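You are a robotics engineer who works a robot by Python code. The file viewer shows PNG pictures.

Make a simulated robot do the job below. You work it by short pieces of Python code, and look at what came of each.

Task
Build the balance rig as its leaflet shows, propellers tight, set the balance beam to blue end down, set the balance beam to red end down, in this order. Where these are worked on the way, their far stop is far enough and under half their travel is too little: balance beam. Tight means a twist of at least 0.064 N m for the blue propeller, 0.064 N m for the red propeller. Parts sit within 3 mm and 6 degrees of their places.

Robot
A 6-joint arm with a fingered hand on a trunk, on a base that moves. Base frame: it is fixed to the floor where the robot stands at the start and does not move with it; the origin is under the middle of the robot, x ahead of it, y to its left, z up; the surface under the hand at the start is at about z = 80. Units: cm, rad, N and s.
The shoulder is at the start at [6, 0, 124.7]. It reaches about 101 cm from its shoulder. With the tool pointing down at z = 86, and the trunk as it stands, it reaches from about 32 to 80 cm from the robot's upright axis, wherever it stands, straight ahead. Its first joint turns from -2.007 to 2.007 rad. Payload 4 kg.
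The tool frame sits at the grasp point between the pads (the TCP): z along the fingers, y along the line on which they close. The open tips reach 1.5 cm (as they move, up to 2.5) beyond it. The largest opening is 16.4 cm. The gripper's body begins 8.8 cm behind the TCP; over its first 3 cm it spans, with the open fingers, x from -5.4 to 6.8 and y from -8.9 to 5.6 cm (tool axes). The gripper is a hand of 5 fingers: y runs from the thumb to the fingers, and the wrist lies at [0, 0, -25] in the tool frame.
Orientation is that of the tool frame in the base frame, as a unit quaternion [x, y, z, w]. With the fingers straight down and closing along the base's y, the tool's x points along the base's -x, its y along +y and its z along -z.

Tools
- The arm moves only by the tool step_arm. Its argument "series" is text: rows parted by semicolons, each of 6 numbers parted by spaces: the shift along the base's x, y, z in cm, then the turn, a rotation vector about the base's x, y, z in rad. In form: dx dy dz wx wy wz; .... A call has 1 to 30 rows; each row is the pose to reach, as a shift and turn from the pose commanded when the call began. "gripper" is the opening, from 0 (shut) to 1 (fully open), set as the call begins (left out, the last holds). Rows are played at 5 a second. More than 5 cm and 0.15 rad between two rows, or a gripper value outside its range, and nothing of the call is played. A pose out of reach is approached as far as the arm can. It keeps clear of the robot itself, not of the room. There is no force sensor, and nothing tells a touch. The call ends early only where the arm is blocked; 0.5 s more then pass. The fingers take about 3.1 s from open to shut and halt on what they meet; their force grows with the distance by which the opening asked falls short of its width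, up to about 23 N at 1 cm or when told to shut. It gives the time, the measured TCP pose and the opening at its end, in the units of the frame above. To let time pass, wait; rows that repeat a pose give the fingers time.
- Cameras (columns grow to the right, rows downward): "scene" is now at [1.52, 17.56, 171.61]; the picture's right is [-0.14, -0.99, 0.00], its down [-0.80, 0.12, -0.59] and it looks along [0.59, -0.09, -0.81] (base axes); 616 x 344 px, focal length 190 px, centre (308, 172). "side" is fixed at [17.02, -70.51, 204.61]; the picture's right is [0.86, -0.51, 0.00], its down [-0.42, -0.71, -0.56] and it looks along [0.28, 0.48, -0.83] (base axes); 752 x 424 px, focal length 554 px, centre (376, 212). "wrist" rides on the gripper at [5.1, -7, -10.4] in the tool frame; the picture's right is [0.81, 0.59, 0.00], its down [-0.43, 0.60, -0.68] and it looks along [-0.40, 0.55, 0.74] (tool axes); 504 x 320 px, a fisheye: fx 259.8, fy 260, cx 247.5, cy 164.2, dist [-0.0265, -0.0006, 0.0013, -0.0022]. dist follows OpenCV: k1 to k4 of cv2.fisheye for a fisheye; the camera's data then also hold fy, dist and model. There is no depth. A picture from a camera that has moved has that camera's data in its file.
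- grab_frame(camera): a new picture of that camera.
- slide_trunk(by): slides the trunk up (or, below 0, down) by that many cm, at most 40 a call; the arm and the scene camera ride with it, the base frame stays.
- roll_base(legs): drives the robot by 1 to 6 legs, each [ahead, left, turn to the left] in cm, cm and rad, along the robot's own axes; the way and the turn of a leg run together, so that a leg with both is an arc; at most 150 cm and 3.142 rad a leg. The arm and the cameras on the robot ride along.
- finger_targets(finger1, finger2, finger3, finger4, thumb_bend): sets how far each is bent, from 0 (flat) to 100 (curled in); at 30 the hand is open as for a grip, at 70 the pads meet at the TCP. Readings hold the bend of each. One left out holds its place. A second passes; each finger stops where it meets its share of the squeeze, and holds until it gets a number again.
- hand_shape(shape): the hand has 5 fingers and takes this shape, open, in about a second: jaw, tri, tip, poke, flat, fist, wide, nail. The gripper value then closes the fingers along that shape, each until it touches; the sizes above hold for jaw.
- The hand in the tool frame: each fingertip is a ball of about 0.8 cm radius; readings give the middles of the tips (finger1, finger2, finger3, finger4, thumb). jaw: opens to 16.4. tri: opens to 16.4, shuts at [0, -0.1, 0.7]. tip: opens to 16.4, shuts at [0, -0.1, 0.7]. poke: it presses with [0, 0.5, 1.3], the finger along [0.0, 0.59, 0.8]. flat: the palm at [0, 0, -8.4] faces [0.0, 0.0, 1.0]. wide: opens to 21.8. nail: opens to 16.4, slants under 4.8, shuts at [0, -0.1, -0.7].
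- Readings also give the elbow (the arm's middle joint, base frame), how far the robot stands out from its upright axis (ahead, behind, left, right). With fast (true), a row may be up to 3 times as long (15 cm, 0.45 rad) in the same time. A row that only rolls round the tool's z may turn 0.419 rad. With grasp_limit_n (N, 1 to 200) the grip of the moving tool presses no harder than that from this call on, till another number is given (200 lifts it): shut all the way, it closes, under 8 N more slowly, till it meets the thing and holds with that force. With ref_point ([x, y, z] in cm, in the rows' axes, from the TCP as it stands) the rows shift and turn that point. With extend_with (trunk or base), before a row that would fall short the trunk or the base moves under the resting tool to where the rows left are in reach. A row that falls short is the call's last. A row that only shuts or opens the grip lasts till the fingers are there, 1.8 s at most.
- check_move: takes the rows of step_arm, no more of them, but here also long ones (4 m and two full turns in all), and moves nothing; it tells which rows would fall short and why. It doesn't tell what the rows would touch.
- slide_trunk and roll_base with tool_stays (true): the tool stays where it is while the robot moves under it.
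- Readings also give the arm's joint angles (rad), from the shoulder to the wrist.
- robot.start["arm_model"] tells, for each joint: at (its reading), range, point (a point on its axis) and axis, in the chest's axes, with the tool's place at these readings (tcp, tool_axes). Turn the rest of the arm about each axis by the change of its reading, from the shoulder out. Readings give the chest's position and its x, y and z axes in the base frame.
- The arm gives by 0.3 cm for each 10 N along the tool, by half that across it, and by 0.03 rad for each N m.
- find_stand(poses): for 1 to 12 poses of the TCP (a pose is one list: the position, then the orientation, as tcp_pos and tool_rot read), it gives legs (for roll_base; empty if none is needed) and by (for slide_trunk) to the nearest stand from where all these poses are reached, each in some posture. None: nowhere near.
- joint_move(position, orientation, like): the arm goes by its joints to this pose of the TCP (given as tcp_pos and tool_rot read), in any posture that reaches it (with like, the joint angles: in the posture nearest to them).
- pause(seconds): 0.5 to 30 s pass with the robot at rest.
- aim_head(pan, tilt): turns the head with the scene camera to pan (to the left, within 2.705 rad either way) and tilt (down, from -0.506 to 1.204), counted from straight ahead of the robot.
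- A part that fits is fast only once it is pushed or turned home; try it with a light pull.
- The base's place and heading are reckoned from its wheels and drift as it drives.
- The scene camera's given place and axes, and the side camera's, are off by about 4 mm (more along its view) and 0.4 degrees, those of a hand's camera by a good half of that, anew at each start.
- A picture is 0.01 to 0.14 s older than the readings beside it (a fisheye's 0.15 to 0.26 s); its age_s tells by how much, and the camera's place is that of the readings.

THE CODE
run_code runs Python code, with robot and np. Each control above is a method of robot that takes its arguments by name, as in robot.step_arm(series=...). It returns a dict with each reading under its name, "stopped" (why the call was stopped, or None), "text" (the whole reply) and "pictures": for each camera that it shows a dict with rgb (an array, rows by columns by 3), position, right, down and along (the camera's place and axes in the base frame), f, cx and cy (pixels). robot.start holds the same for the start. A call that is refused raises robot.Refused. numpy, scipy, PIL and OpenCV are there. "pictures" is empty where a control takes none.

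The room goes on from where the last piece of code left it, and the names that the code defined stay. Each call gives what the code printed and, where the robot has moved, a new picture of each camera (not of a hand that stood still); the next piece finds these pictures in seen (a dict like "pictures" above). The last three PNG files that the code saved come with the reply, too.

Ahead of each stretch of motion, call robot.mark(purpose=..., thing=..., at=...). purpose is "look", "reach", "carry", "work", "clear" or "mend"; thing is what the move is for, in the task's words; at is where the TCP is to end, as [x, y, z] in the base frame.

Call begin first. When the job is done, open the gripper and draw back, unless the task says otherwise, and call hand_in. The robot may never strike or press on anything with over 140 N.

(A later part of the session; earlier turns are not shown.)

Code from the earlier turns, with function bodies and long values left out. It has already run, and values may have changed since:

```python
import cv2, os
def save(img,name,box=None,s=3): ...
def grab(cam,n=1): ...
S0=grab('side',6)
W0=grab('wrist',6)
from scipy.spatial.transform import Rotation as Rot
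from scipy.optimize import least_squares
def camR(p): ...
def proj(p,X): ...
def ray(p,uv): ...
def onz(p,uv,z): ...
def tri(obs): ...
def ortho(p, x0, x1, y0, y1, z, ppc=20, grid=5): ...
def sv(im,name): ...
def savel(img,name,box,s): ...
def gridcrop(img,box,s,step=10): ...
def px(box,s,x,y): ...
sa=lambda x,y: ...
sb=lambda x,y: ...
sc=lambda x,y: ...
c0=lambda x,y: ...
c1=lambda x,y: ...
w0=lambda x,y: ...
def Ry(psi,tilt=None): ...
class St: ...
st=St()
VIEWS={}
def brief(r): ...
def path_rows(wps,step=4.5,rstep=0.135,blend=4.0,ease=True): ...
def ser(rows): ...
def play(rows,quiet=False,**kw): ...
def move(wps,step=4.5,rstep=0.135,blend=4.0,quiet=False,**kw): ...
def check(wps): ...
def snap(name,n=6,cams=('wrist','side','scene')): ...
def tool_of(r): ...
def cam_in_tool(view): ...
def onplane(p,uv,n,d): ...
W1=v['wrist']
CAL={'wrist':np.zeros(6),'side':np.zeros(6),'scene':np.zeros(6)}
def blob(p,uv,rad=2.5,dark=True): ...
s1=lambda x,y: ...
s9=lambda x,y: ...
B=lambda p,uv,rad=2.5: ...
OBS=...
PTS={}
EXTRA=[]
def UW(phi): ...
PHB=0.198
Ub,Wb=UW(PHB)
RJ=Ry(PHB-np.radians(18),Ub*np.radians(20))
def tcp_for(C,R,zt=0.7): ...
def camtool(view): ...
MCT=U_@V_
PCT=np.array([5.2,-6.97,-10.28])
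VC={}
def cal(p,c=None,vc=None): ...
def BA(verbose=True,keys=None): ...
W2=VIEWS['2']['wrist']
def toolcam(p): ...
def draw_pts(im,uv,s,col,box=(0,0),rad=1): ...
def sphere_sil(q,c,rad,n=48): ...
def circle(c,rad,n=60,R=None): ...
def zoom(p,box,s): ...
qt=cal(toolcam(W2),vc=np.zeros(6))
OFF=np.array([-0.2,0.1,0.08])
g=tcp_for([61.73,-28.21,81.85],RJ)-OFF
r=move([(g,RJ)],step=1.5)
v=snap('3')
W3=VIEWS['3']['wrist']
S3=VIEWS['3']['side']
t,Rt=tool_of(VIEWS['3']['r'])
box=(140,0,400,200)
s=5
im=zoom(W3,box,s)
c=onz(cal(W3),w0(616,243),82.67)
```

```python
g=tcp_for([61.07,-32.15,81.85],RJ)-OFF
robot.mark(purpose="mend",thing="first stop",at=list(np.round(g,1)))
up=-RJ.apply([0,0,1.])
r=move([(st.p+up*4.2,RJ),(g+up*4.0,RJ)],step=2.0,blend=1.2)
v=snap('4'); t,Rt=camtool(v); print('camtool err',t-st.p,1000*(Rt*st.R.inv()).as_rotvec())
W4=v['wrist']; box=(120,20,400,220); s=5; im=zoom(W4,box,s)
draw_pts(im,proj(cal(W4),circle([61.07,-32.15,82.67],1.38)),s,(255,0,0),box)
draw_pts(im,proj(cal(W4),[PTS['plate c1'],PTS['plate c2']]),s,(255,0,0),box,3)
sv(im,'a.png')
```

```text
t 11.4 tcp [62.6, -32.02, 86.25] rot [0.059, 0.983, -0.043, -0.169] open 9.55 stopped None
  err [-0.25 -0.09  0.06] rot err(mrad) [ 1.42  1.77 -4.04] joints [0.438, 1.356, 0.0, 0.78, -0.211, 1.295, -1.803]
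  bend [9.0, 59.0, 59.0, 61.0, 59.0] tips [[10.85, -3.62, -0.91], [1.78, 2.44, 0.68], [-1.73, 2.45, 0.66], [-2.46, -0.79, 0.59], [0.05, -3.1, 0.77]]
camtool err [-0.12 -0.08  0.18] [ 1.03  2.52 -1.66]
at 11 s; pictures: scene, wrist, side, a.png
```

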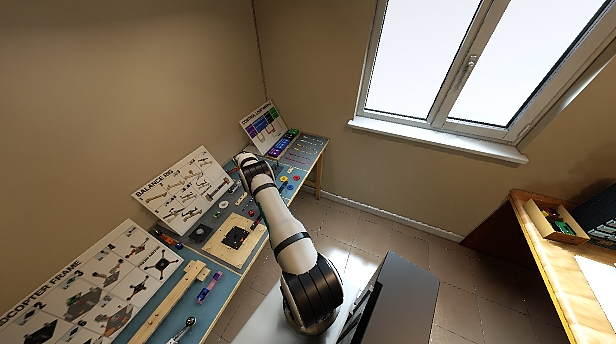

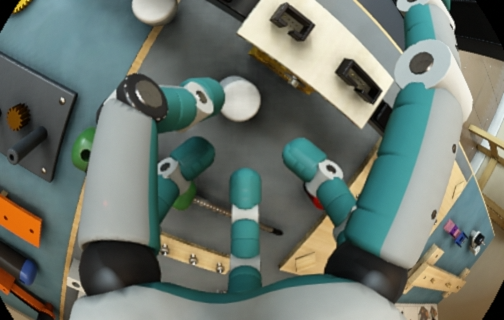

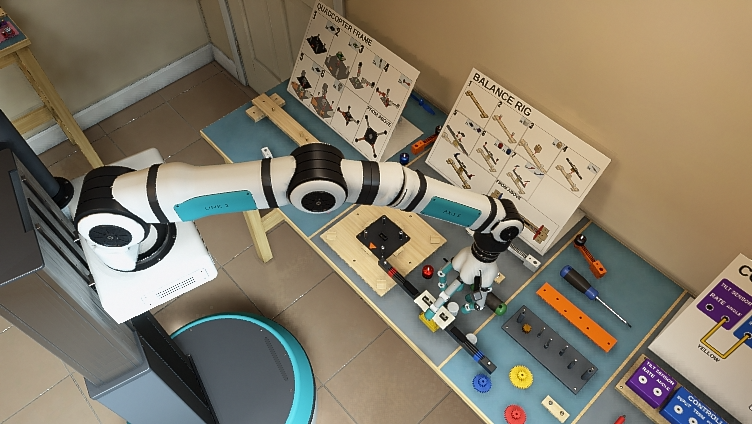

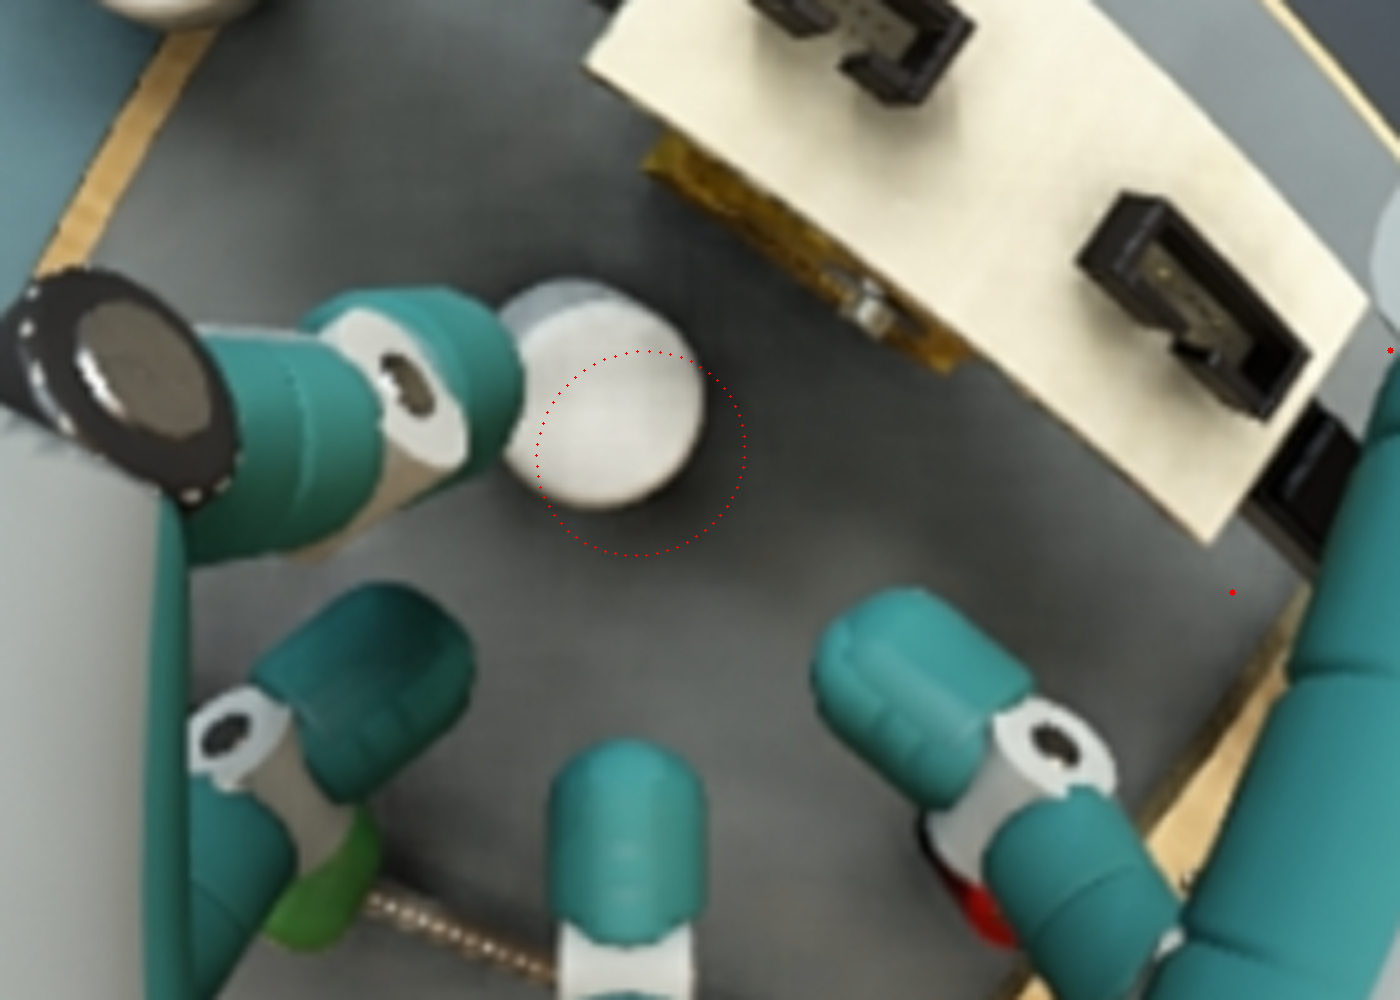

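```python
print(W4['age_s'])
r=robot.pause(seconds=0.5); st.last=r; brief(r)
v=snap('4'); t,Rt=camtool(v); print('camtool err',t-st.p,1000*(Rt*st.R.inv()).as_rotvec())
W4=v['wrist']; box=(120,20,400,220); s=5; im=zoom(W4,box,s)
draw_pts(im,proj(cal(W4),circle([61.07,-32.15,82.67],1.38)),s,(255,0,0),box)
draw_pts(im,proj(cal(W4),[PTS['plate c1'],PTS['plate c2']]),s,(255,0,0),box,3)
sv(im,'a.png'); save(W4['rgb'],'b.png',None,3)
```

```text
0.231
t 11.9 tcp [62.62, -31.97, 86.25] rot [0.057, 0.983, -0.044, -0.168] open 9.55 stopped None
  err [-0.23 -0.04  0.06] rot err(mrad) [0.01 0.09 0.31] joints [0.436, 1.356, 0.0, 0.782, -0.211, 1.295, -1.801]
  bend [9.0, 59.0, 59.0, 61.0, 60.0] tips [[10.85, -3.62, -0.91], [1.78, 2.44, 0.68], [-1.73, 2.45, 0.66], [-2.46, -0.79, 0.59], [-0.01, -3.0, 0.67]]
camtool err [-0.06  0.02  0.12] [ 0.94  3.87 -0.76]
at 12 s; pictures: scene, wrist, side, a.png, b.png
```

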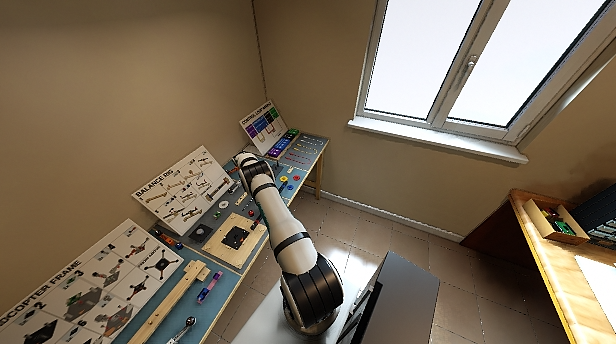

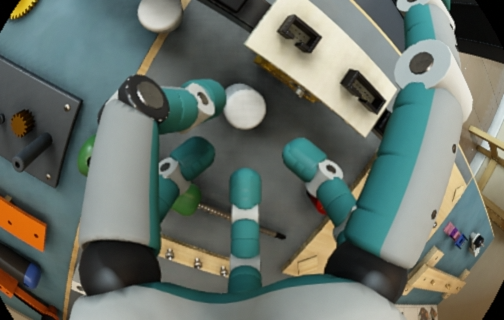

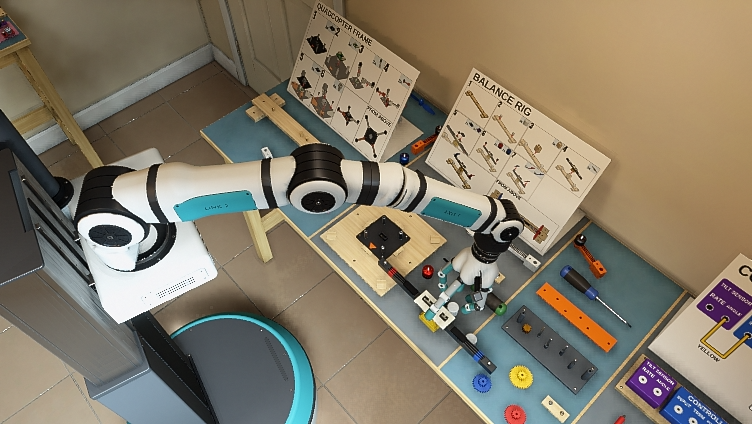

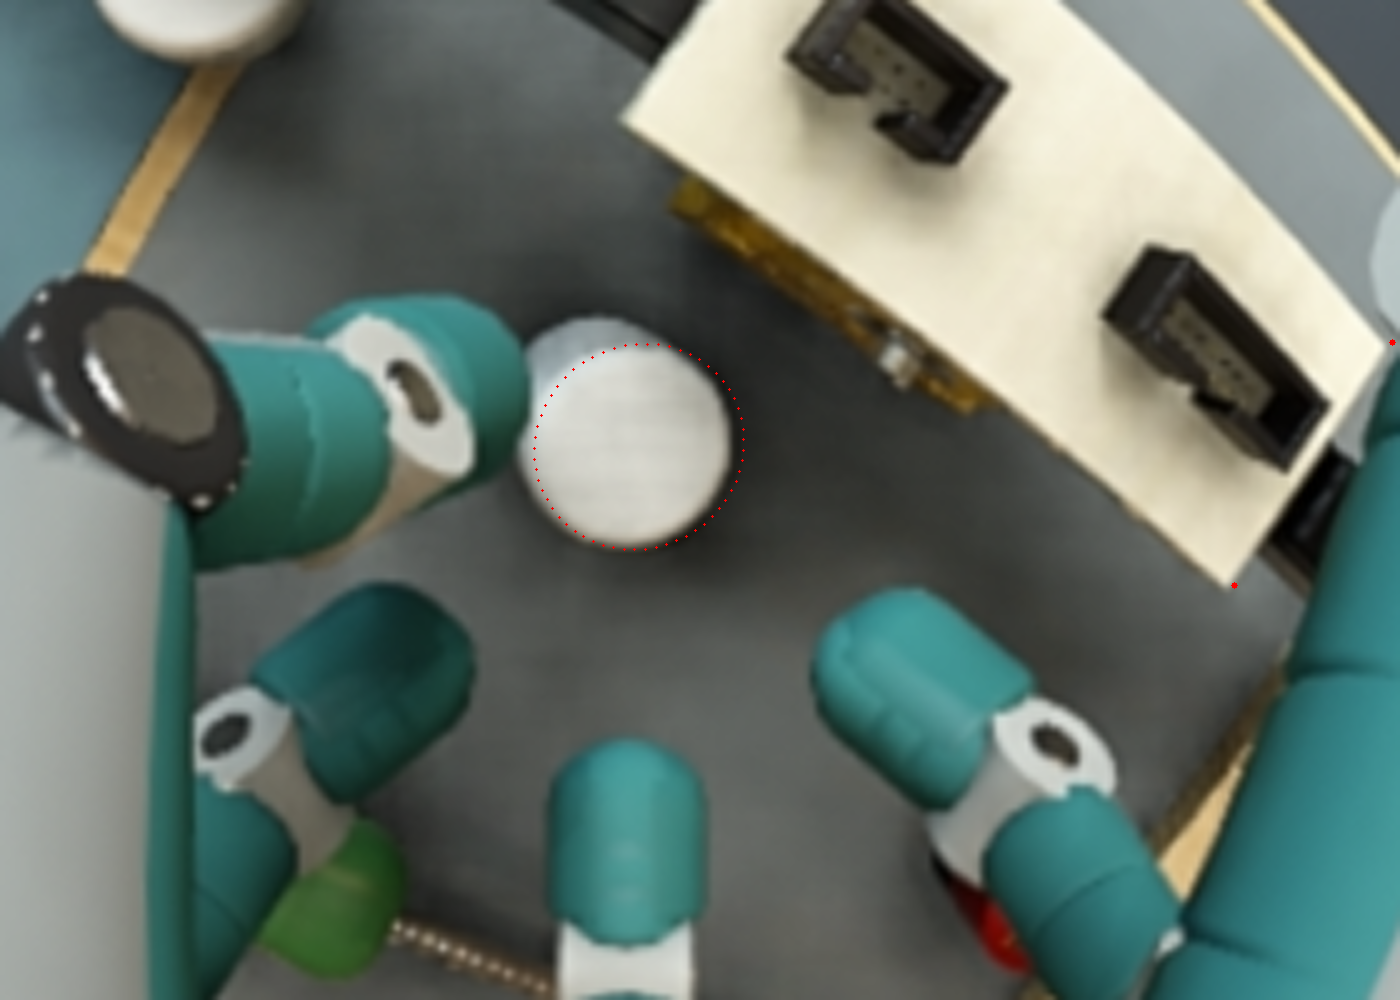

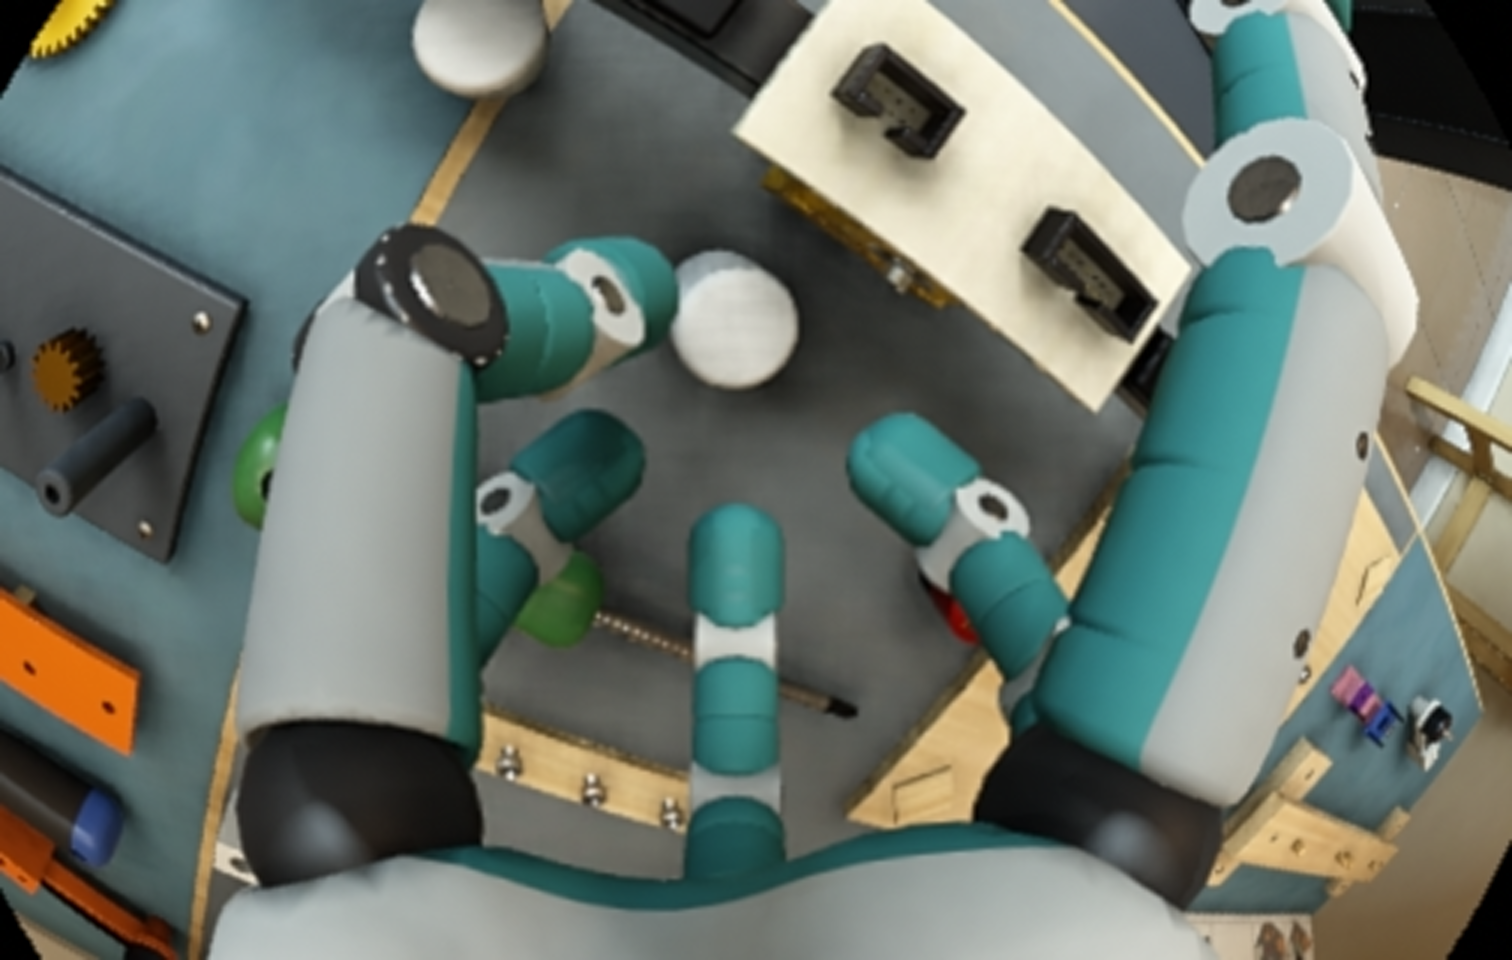

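```python
LOOSE={'1':0.25,'2':0.25,'3':0.3}
import inspect
def BA(verbose=True,keys=None):
    ks=[k for k in (keys or OBS) if len(OBS[k])>1]
    cams={}
    for i,k in enumerate(ks):
        for p,uv in OBS[k]: cams.setdefault(id(p),(p,[],[])); cams[id(p)][1].append(i); cams[id(p)][2].append(uv)
    vn=sorted({p['name'] for p,_,_ in cams.values() if p['cam']=='wrist'},key=lambda n:list(VIEWS).index(n)); nv=len(vn); o=18+6*nv
    x0=np.r_[CAL['wrist'],CAL['side'],CAL['scene'],np.concatenate([VC.get(n,np.zeros(6)) for n in vn]),np.concatenate([tri([(cal(p),uv) for p,uv in OBS[k]])[0] for k in ks])]
    pri=np.r_[[.25]*3,[.005]*3,[.45]*3,[.007]*3,[.45]*3,[.007]*3,np.concatenate([np.r_[[LOOSE.get(n,.06)]*3,[.005 if n in LOOSE else .002]*3] for n in vn])]
    def f(x):
        C={'wrist':x[:6],'side':x[6:12],'scene':x[12:18]}; X=x[o:].reshape(-1,3); V=dict(zip(vn,x[18:o].reshape(-1,6)))
        res=[x[:o]/pri]
        for p,ii,uv in cams.values(): res.append((proj(cal(p,C[p['cam']],V.get(p.get('name'))),X[ii])-np.array(uv)).ravel()/0.4)
        for p,Xk,uv,sg in EXTRA: res.append((proj(cal(p,C[p['cam']],np.zeros(6)),Xk)-uv).ravel()/sg)
        return np.concatenate(res)
    s=least_squares(f,x0,loss='soft_l1',x_scale=np.r_[pri,np.ones(len(x0)-o)],max_nfev=40)
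    x=s.x; CAL['wrist'],CAL['side'],CAL['scene']=x[:6],x[6:12],x[12:18]
    sd=np.sqrt(np.diag(np.linalg.inv(s.jac.T@s.jac)))
    for j,c in enumerate(CAL): print(c,CAL[c][:3],CAL[c][3:]*1000,'sd',sd[6*j:6*j+3],sd[6*j+3:6*j+6]*1000)
    for j,n in enumerate(vn):
        VC[n]=x[18+6*j:24+6*j]
        if j>=nv-4 or verbose is True: print(' view',n,VC[n][:3],VC[n][3:]*1000)
    for i,k in enumerate(ks):
        PTS[k]=x[o+3*i:o+3+3*i]
        rs=[round(float(np.linalg.norm(proj(cal(p),PTS[k])[0]-uv)),1) for p,uv in OBS[k]]
        if verbose is True or (verbose and k in verbose) or max(rs)>1.5: print(k,PTS[k],'res',rs)
z5=lambda x,y:px((120,20),5,x,y)
OBS['plate c1'].append((W4,z5(1229,590))); OBS['plate c2'].append((W4,z5(1389,346)))
OBS['plate c3']=[(W4,z5(619,122)),(S0,s9(772,705))]
OBS['gscrew'].append((W4,w0(145,529))); OBS['gcorner'].append((W4,w0(168,561)))
OBS['gscrew2']=[(W2,w0(128,197)),(W4,w0(202,322)),(S0,sb(828,709))]
OBS['gcorner2']=[(W2,w0(168,177)),(W4,w0(244,301)),(S0,sb(806,710))]
OBS['o1'].append(B(W4,w0(108,707),3)); OBS['o2'].append(B(W4,w0(29,667),3))
OBS['sdtip'].append((W4,w0(856,713))); OBS['qplate corner'].append((W4,w0(848,820)))
OBS['stop2 top'].append((W4,w0(476,33)))
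OBS['stop1b']=[(W4,z5(627,446)),(VIEWS['4']['side'],px((380,200),6,438,645))]
BA(['stop1b','stop2 top','plate c1','plate c2','plate c3'])
print(onz(cal(W4),z5(627,446),82.7))
```

```text
wrist [ 0.04  0.15 -0.2 ] [-1.9   1.64  0.29] sd [0.21 0.22 0.25] [3.3  3.18 2.74]
side [ 0.03 -0.26  0.32] [-1.2   4.02  2.77] sd [0.37 0.42 0.37] [3.13 2.88 2.77]
scene [ 0.47 -0.02  0.19] [-6.18  1.44  1.1 ] sd [0.37 0.38 0.27] [3.58 3.52 2.6 ]
 view 0 [ 0.03  0.01 -0.04] [-1.01  0.49 -0.37]
 view 1 [-0.05 -0.01  0.04] [ 1.87 -0.13  0.94]
 view 2 [0.01 0.14 0.11] [ 0.75 -1.09  0.33]
 view 4 [-0.02 -0.01  0.02] [ 0.22 -0.03  0.21]
plate c1 [ 57.05 -26.53  86.05] res [0.5, 0.3, 0.0, 0.1]
plate c2 [ 53.1  -27.26  85.95] res [0.1, 0.1, 0.2, 0.2]
blue motor [76.45 13.1  81.31] res [1.9, 0.3, 0.3, 0.4]
stop2 top [ 60.43 -40.7   82.46] res [0.2, 0.2, 0.0]
plate c3 [ 58.96 -35.82  85.96] res [0.1, 0.3]
stop1b [ 61.36 -32.17  82.13] res [0.0, 0.0]
[ 61.34 -32.35  82.7 ]
at 12 s; pictures: none, as the robot has not moved
```

```python
def move(wps,step=4.5,rstep=0.135,blend=4.0,quiet=False,hold=0,**kw):
    rows=path_rows(wps,step,rstep,blend); rows+=[rows[-1]]*hold
    return play(rows,quiet,**kw)
def look(name,show=True):
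    v=snap(name); t,Rt=camtool(v); print('camtool err',t-st.p,1000*(Rt*st.R.inv()).as_rotvec())
    if show: save(v['wrist']['rgb'],'w.png',None,3)
    return v['wrist']
def fing(**kw):
    r=robot.finger_targets(**kw); st.last=r; brief(r); return r
OFF=np.array([-0.12,0.0,0.1])
g=tcp_for([61.33,-32.25,81.8],RJ)-OFF
robot.mark(purpose="reach",thing="first stop",at=list(np.round(g,1)))
r=move([(g,RJ)],step=1.5)
if abs(r['tcp_pos'][2]-st.p[2])<0.3:
    fing(finger2=72,finger3=72,thumb_bend=72)
W5=look('5')
```

```text
t 13.2 tcp [61.49, -32.2, 82.48] rot [0.057, 0.983, -0.044, -0.168] open 9.55 stopped None
  err [-0.19  0.    0.12] rot err(mrad) [0.01 0.09 0.31] joints [0.447, 1.41, 0.0, 0.782, -0.218, 1.239, -1.799]
  bend [9.0, 59.0, 59.0, 61.0, 60.0] tips [[10.85, -3.62, -0.91], [1.78, 2.44, 0.68], [-1.73, 2.45, 0.66], [-2.46, -0.79, 0.59], [-0.01, -3.0, 0.67]]
t 14.4 tcp [61.29, -32.36, 82.67] rot [0.057, 0.983, -0.044, -0.168] open 9.91 stopped None
  err [-0.39 -0.16  0.31] rot err(mrad) [0.01 0.09 0.31] joints [0.449, 1.41, 0.0, 0.78, -0.218, 1.241, -1.799]
  bend [9.0, 59.0, 59.0, 61.0, 70.0] tips [[10.85, -3.62, -0.91], [1.65, 2.11, 1.38], [-1.51, 2.47, 0.82], [-2.46, -0.79, 0.59], [0.05, -0.86, 0.69]]
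camtool err [-0.12 -0.23  0.36] [ 0.71  0.47 -1.75]
at 14 s; pictures: scene, wrist, side, w.png
```

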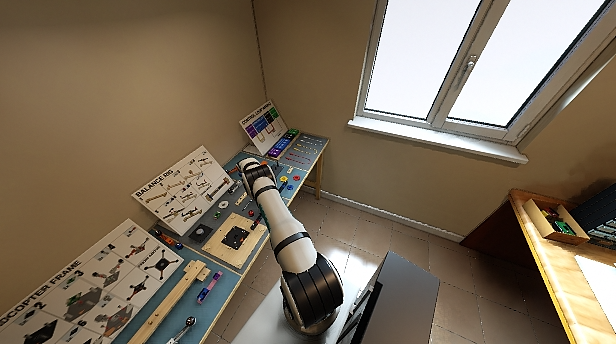

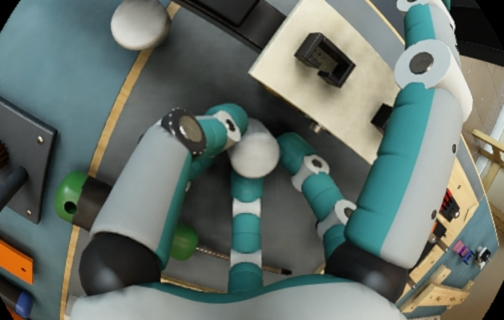

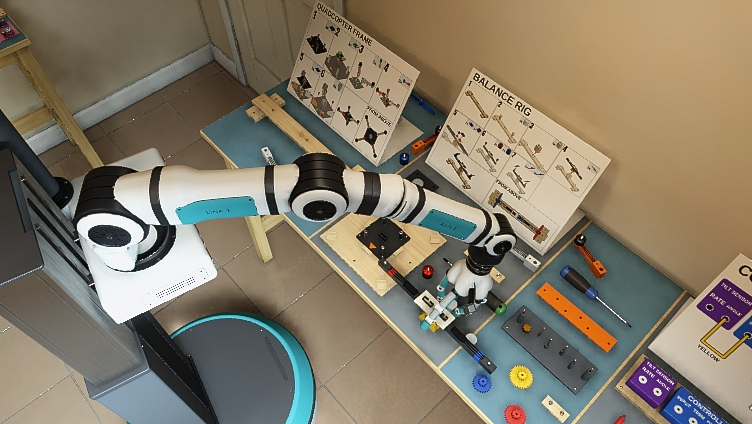

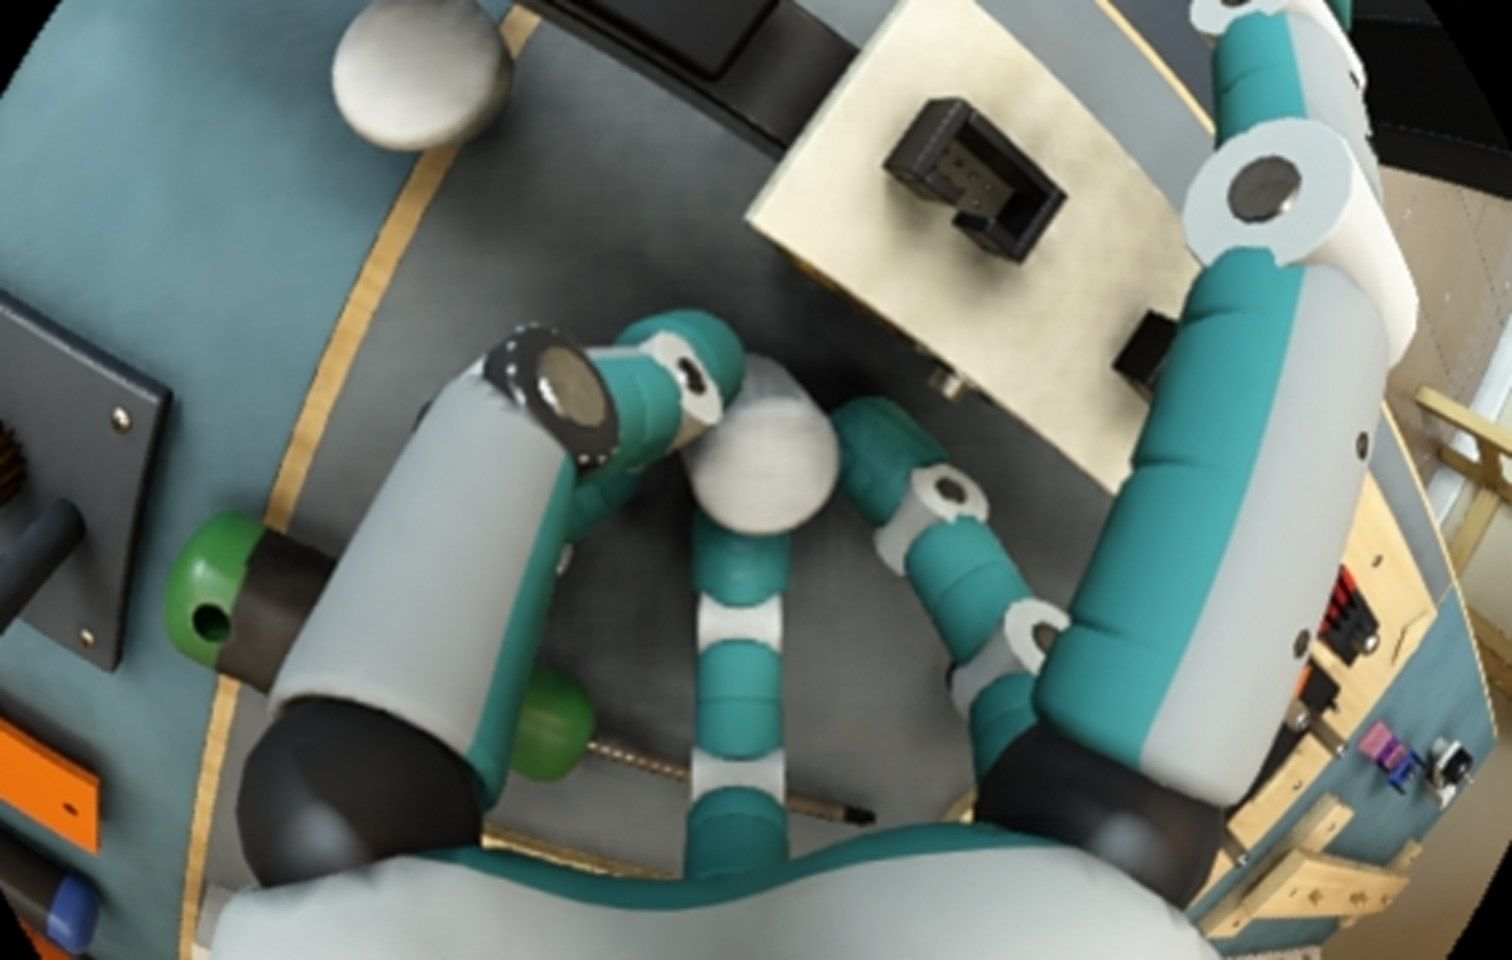

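```python
r=robot.pause(seconds=0.5); st.last=r; brief(r)
W5=look('5',False)
box=(170,80,350,220); s=8; im=zoom(W5,box,s)
draw_pts(im,proj(cal(W5),circle([61.33,-32.25,82.6],1.38)),s,(255,0,0),box)
draw_pts(im,proj(cal(W5),circle([61.33,-32.25,79.9],1.38)),s,(255,0,255),box)
qt=cal(toolcam(W5),vc=np.zeros(6))
for tp in r['fingertips']: draw_pts(im,sphere_sil(qt,tp,0.8),s,(255,255,0),box)
sv(im,'a.png')
sv(zoom(VIEWS['5']['side'],(410,270,490,350),12),'b.png')
```

```text
t 14.9 tcp [61.53, -32.14, 82.67] rot [0.057, 0.983, -0.042, -0.167] open 9.91 stopped None
  err [-0.15  0.06  0.31] rot err(mrad) [ 3.83 -2.1  -0.27] joints [0.449, 1.408, 0.0, 0.78, -0.213, 1.241, -1.803]
  bend [9.0, 61.0, 58.0, 61.0, 74.0] tips [[10.85, -3.62, -0.91], [1.89, 1.4, 1.07], [-1.74, 2.51, 0.91], [-2.46, -0.79, 0.59], [-0.03, -0.63, 0.46]]
camtool err [0.11 0.03 0.3 ] [ 5.57 -1.4  -0.56]
at 15 s; pictures: scene, wrist, side, a.png, b.png
```

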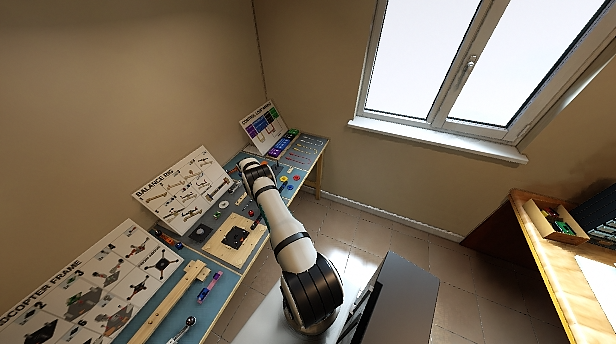

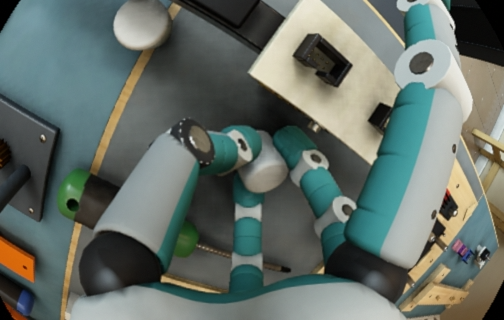

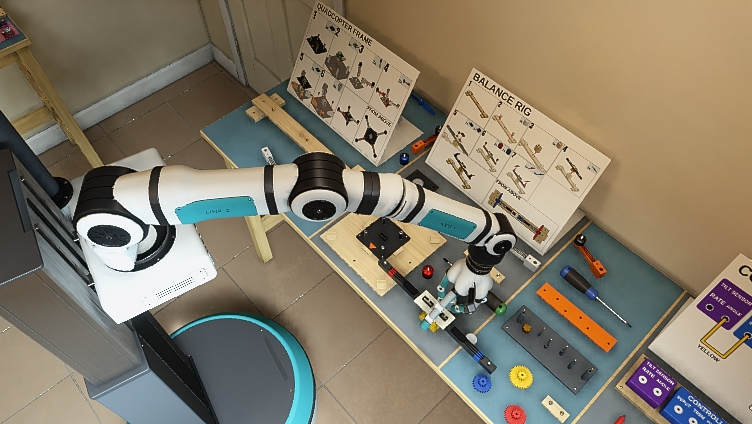

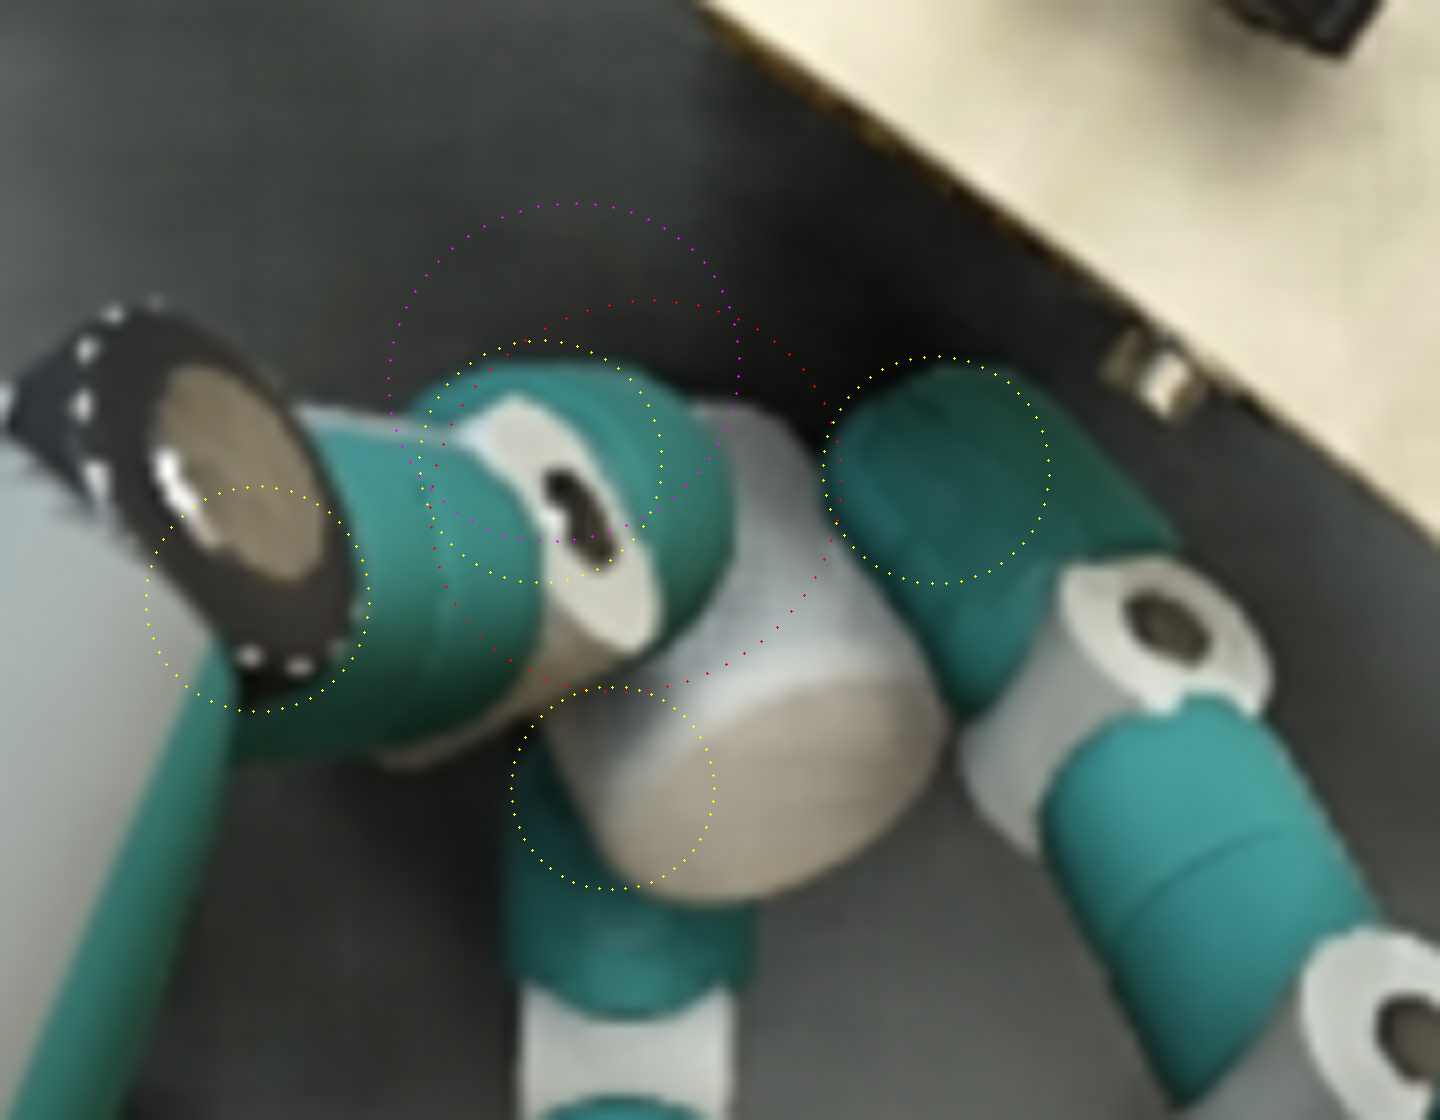

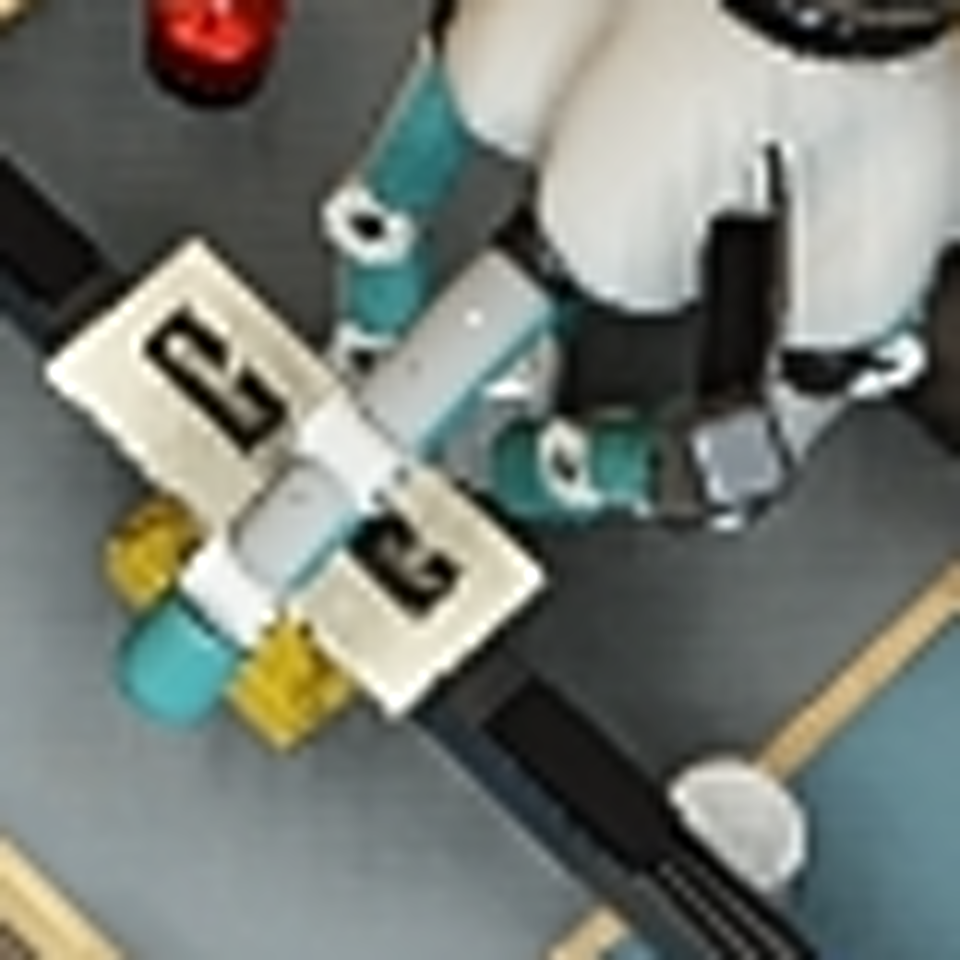

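```python
def fit_cyl(q,top_pts,side_pts,c0,a0,rad=1.38):
    # top_pts: pixels on top rim; side_pts: pixels on side silhouettes
    def f(x):
        c=x[:3]; a=np.array([x[3],x[4],1.]); a/=np.linalg.norm(a); res=[]
        for uv in top_pts:
            X=onplane(q,uv,a,a@c); res.append(np.linalg.norm(X-c)-rad)
        for uv in side_pts:
            d=ray(q,uv); n=np.cross(d,a); n/=np.linalg.norm(n); res.append(abs(n@(c-q['position']))-rad)
        return res
    s=least_squares(f,np.r_[c0,a0]); a=np.r_[s.x[3:],1]; a/=np.linalg.norm(a)
    return s.x[:3],a,np.abs(s.fun).max()
z8=lambda x,y:px((170,80),8,x,y)
c,a,e=fit_cyl(cal(W5),[z8(*p) for p in [(610,835),(650,885),(715,905),(800,888),(880,840),(940,770),(948,725),(900,672),(830,665),(750,685),(670,740),(615,795)]],[z8(*p) for p in [(548,730),(575,785),(820,470),(870,580),(930,680)]],[61.5,-30,82.5],[0.2,0.5])
print(c,a,np.degrees(np.arccos(a[2])),e,'bottom',c-2.7*a)
t,Rt=tool_of(st.last); print(t+Rt.apply(st.last['fingertips']))
```

```text
[ 62.3  -29.5   82.02] [0.17 0.36 0.92] 23.28890986937469 0.10300042916505103 bottom [ 61.86 -30.47  79.54]
[[ 51.3  -34.3   87.41]
 [ 59.54 -30.58  82.13]
 [ 63.1  -29.93  81.  ]
 [ 63.56 -33.27  81.4 ]
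 [ 61.34 -32.8   82.29]]
at 15 s; pictures: none, as the robot has not moved
```

```python
robot.mark(purpose="mend",thing="first stop",at=list(np.round(st.p,1)))
fing(finger2=58,finger3=58,thumb_bend=59)
r=robot.pause(seconds=0.5); st.last=r; brief(r)
W6=look('6',False)
box=(170,80,350,220); s=8; im=zoom(W6,box,s)
draw_pts(im,proj(cal(W6),circle([61.33,-32.25,82.6],1.38)),s,(255,0,0),box)
draw_pts(im,proj(cal(W6),circle([61.33,-32.25,79.9],1.38)),s,(255,0,255),box)
qt=cal(toolcam(W6),vc=np.zeros(6))
for tp in r['fingertips']: draw_pts(im,sphere_sil(qt,tp,0.8),s,(255,255,0),box)
sv(im,'a.png')
```

```text
t 16.2 tcp [61.56, -32.09, 82.34] rot [0.058, 0.983, -0.043, -0.168] open 9.56 stopped None
  err [-0.12  0.11 -0.02] rot err(mrad) [ 1.64 -0.11 -1.99] joints [0.447, 1.412, 0.0, 0.78, -0.216, 1.239, -1.799]
  bend [9.0, 57.0, 59.0, 61.0, 58.0] tips [[10.85, -3.62, -0.91], [2.07, 2.49, 0.9], [-2.06, 2.4, 0.69], [-2.46, -0.79, 0.59], [0.01, -3.26, 0.67]]
t 16.7 tcp [61.6, -32.32, 82.51] rot [0.057, 0.983, -0.044, -0.168] open 9.56 stopped None
  err [-0.08 -0.12  0.15] rot err(mrad) [0.01 0.09 0.31] joints [0.447, 1.412, 0.0, 0.78, -0.216, 1.239, -1.799]
  bend [9.0, 57.0, 57.0, 61.0, 58.0] tips [[10.85, -3.62, -0.91], [2.07, 2.49, 0.9], [-1.88, 3.0, 0.58], [-2.46, -0.79, 0.59], [0.01, -3.26, 0.67]]
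camtool err [-0.03 -0.02  0.13] [ 0.48  1.1  -3.16]
at 17 s; pictures: scene, wrist, side, a.png
```

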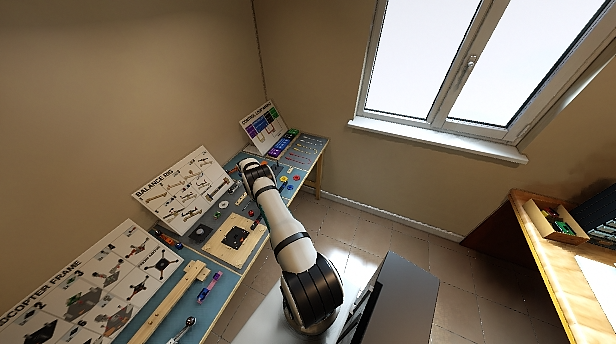

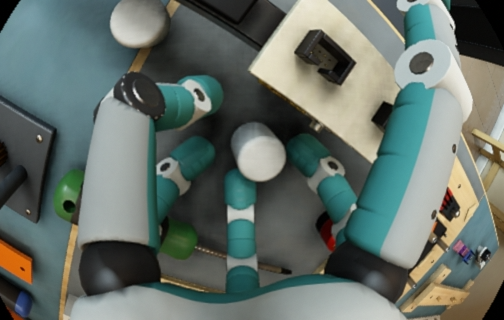

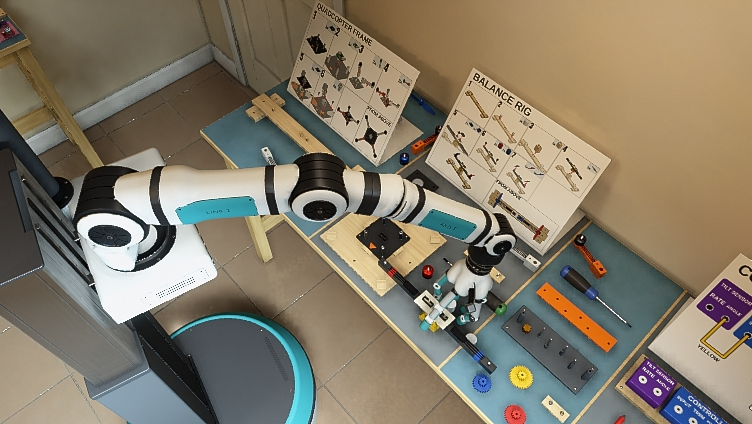

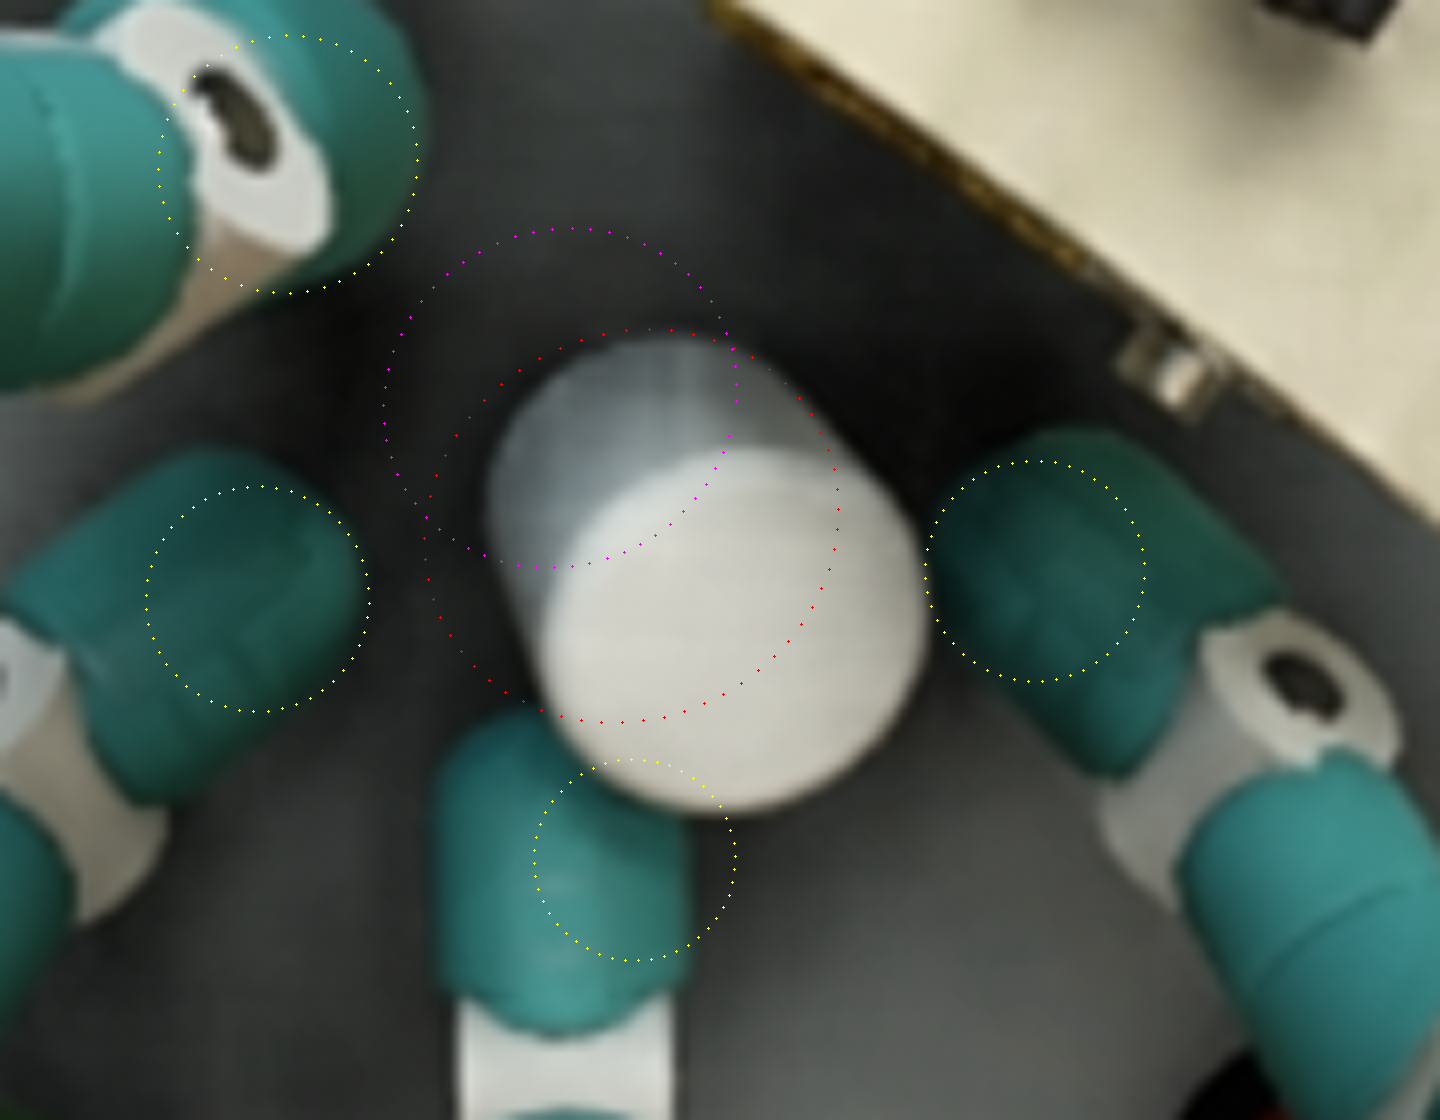

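```python
def fit_up(q,top_pts,bot_pts,c0,rad=None,h=None,ztop=None):
    def f(x):
        r_=rad or x[3]; h_=h or x[4]; zt=ztop or x[2]; res=[]
        for uv in top_pts: res.append(np.linalg.norm(onz(q,uv,zt)[:2]-x[:2])-r_)
        for uv in bot_pts: res.append(np.linalg.norm(onz(q,uv,zt-h_)[:2]-x[:2])-r_)
        return res+[1e-3*(x[2]-c0[2]),1e-3*(x[3]-1.38),1e-3*(x[4]-2.7)]
    s=least_squares(f,np.r_[c0,1.38,2.7]); return s.x,np.abs(s.fun).max()
top=[z8(*p) for p in [(543,650),(565,740),(630,795),(720,815),(830,785),(905,705),(930,610),(905,520),(840,465),(760,448),(660,470),(580,545)]]
bot=[z8(*p) for p in [(487,500),(510,420),(580,355),(670,335),(750,362)]]
print(fit_up(cal(W6),top,bot,[61.5,-31,82.6],ztop=82.6))
print(fit_up(cal(W6),top,bot,[61.5,-31,82.6],rad=1.35))
t,Rt=tool_of(st.last); print(t+Rt.apply(st.last['fingertips']))
```

```text
(array([ 61.39, -31.14,  82.6 ,   1.36,   2.62]), np.float64(0.042693583992644335))
(array([ 61.38, -31.19,  82.7 ,   1.38,   2.6 ]), np.float64(0.04248793667584194))
[[ 51.39 -34.46  87.28]
 [ 59.6  -29.65  82.07]
 [ 63.46 -29.63  81.04]
 [ 63.63 -33.45  81.24]
 [ 61.05 -35.59  82.23]]
at 17 s; pictures: none, as the robot has not moved
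```

```python
RJ12=Ry(PHB-np.radians(18),Ub*np.radians(12))
OFF=np.array([-0.08,0.0,0.1])
g=tcp_for([61.39,-31.14,81.75],RJ12)-OFF
robot.mark(purpose="reach",thing="first stop",at=list(np.round(g,1)))
r=move([(g,RJ12)],step=0.5,rstep=0.05)
fing(finger2=65,finger3=65,thumb_bend=65)
r=robot.pause(seconds=0.5); st.last=r; brief(r)
W7=look('7',False)
def show_grip(Wv,c,rad=1.35,h=2.6,box=(170,80,350,220),s=8,name='a.png'):
    im=zoom(Wv,box,s)
    draw_pts(im,proj(cal(Wv),circle(c,rad)),s,(255,0,0),box)
    draw_pts(im,proj(cal(Wv),circle(np.array(c)-[0,0,h],rad)),s,(255,0,255),box)
    qt=cal(toolcam(Wv),vc=np.zeros(6))
    for tp in VIEWS[Wv['name']]['r']['fingertips']: draw_pts(im,sphere_sil(qt,tp,0.8),s,(255,255,0),box)
    sv(im,name)
show_grip(W7,[61.39,-31.14,82.6])
```

```text
t 18.0 tcp [61.39, -31.11, 82.5] rot [0.058, 0.993, -0.025, -0.1] open 9.55 stopped None
  err [-0.22  0.    0.17] rot err(mrad) [ 2.75 -2.44 -0.76] joints [0.463, 1.271, 0.0, 1.04, -0.15, 0.998, -1.824]
  bend [9.0, 57.0, 58.0, 61.0, 58.0] tips [[10.85, -3.62, -0.91], [2.11, 2.71, 0.72], [-2.09, 2.77, 0.55], [-2.46, -0.79, 0.59], [-0.06, -3.14, 0.61]]
t 19.3 tcp [61.37, -31.11, 82.5] rot [0.058, 0.993, -0.025, -0.101] open 9.66 stopped None
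  err [-0.24  0.    0.17] rot err(mrad) [ 2.87 -0.45 -0.81] joints [0.463, 1.271, 0.0, 1.04, -0.15, 1.0, -1.824]
  bend [9.0, 65.0, 64.0, 61.0, 64.0] tips [[10.85, -3.62, -0.91], [1.24, 1.36, 0.64], [-1.17, 1.52, 0.71], [-2.46, -0.79, 0.59], [0.08, -2.16, 0.77]]
t 19.8 tcp [61.36, -31.11, 82.5] rot [0.058, 0.993, -0.025, -0.101] open 9.68 stopped None
  err [-0.25  0.    0.17] rot err(mrad) [ 2.87 -0.45 -0.81] joints [0.463, 1.271, 0.0, 1.04, -0.15, 1.0, -1.824]
  bend [9.0, 64.0, 64.0, 61.0, 65.0] tips [[10.85, -3.62, -0.91], [1.07, 1.54, 0.67], [-1.21, 1.68, 0.65], [-2.46, -0.79, 0.59], [0.0, -1.86, 0.7]]
camtool err [-0.13  0.    0.11] [ 0.87  2.9  -2.07]
at 20 s; pictures: scene, wrist, side, a.png
```

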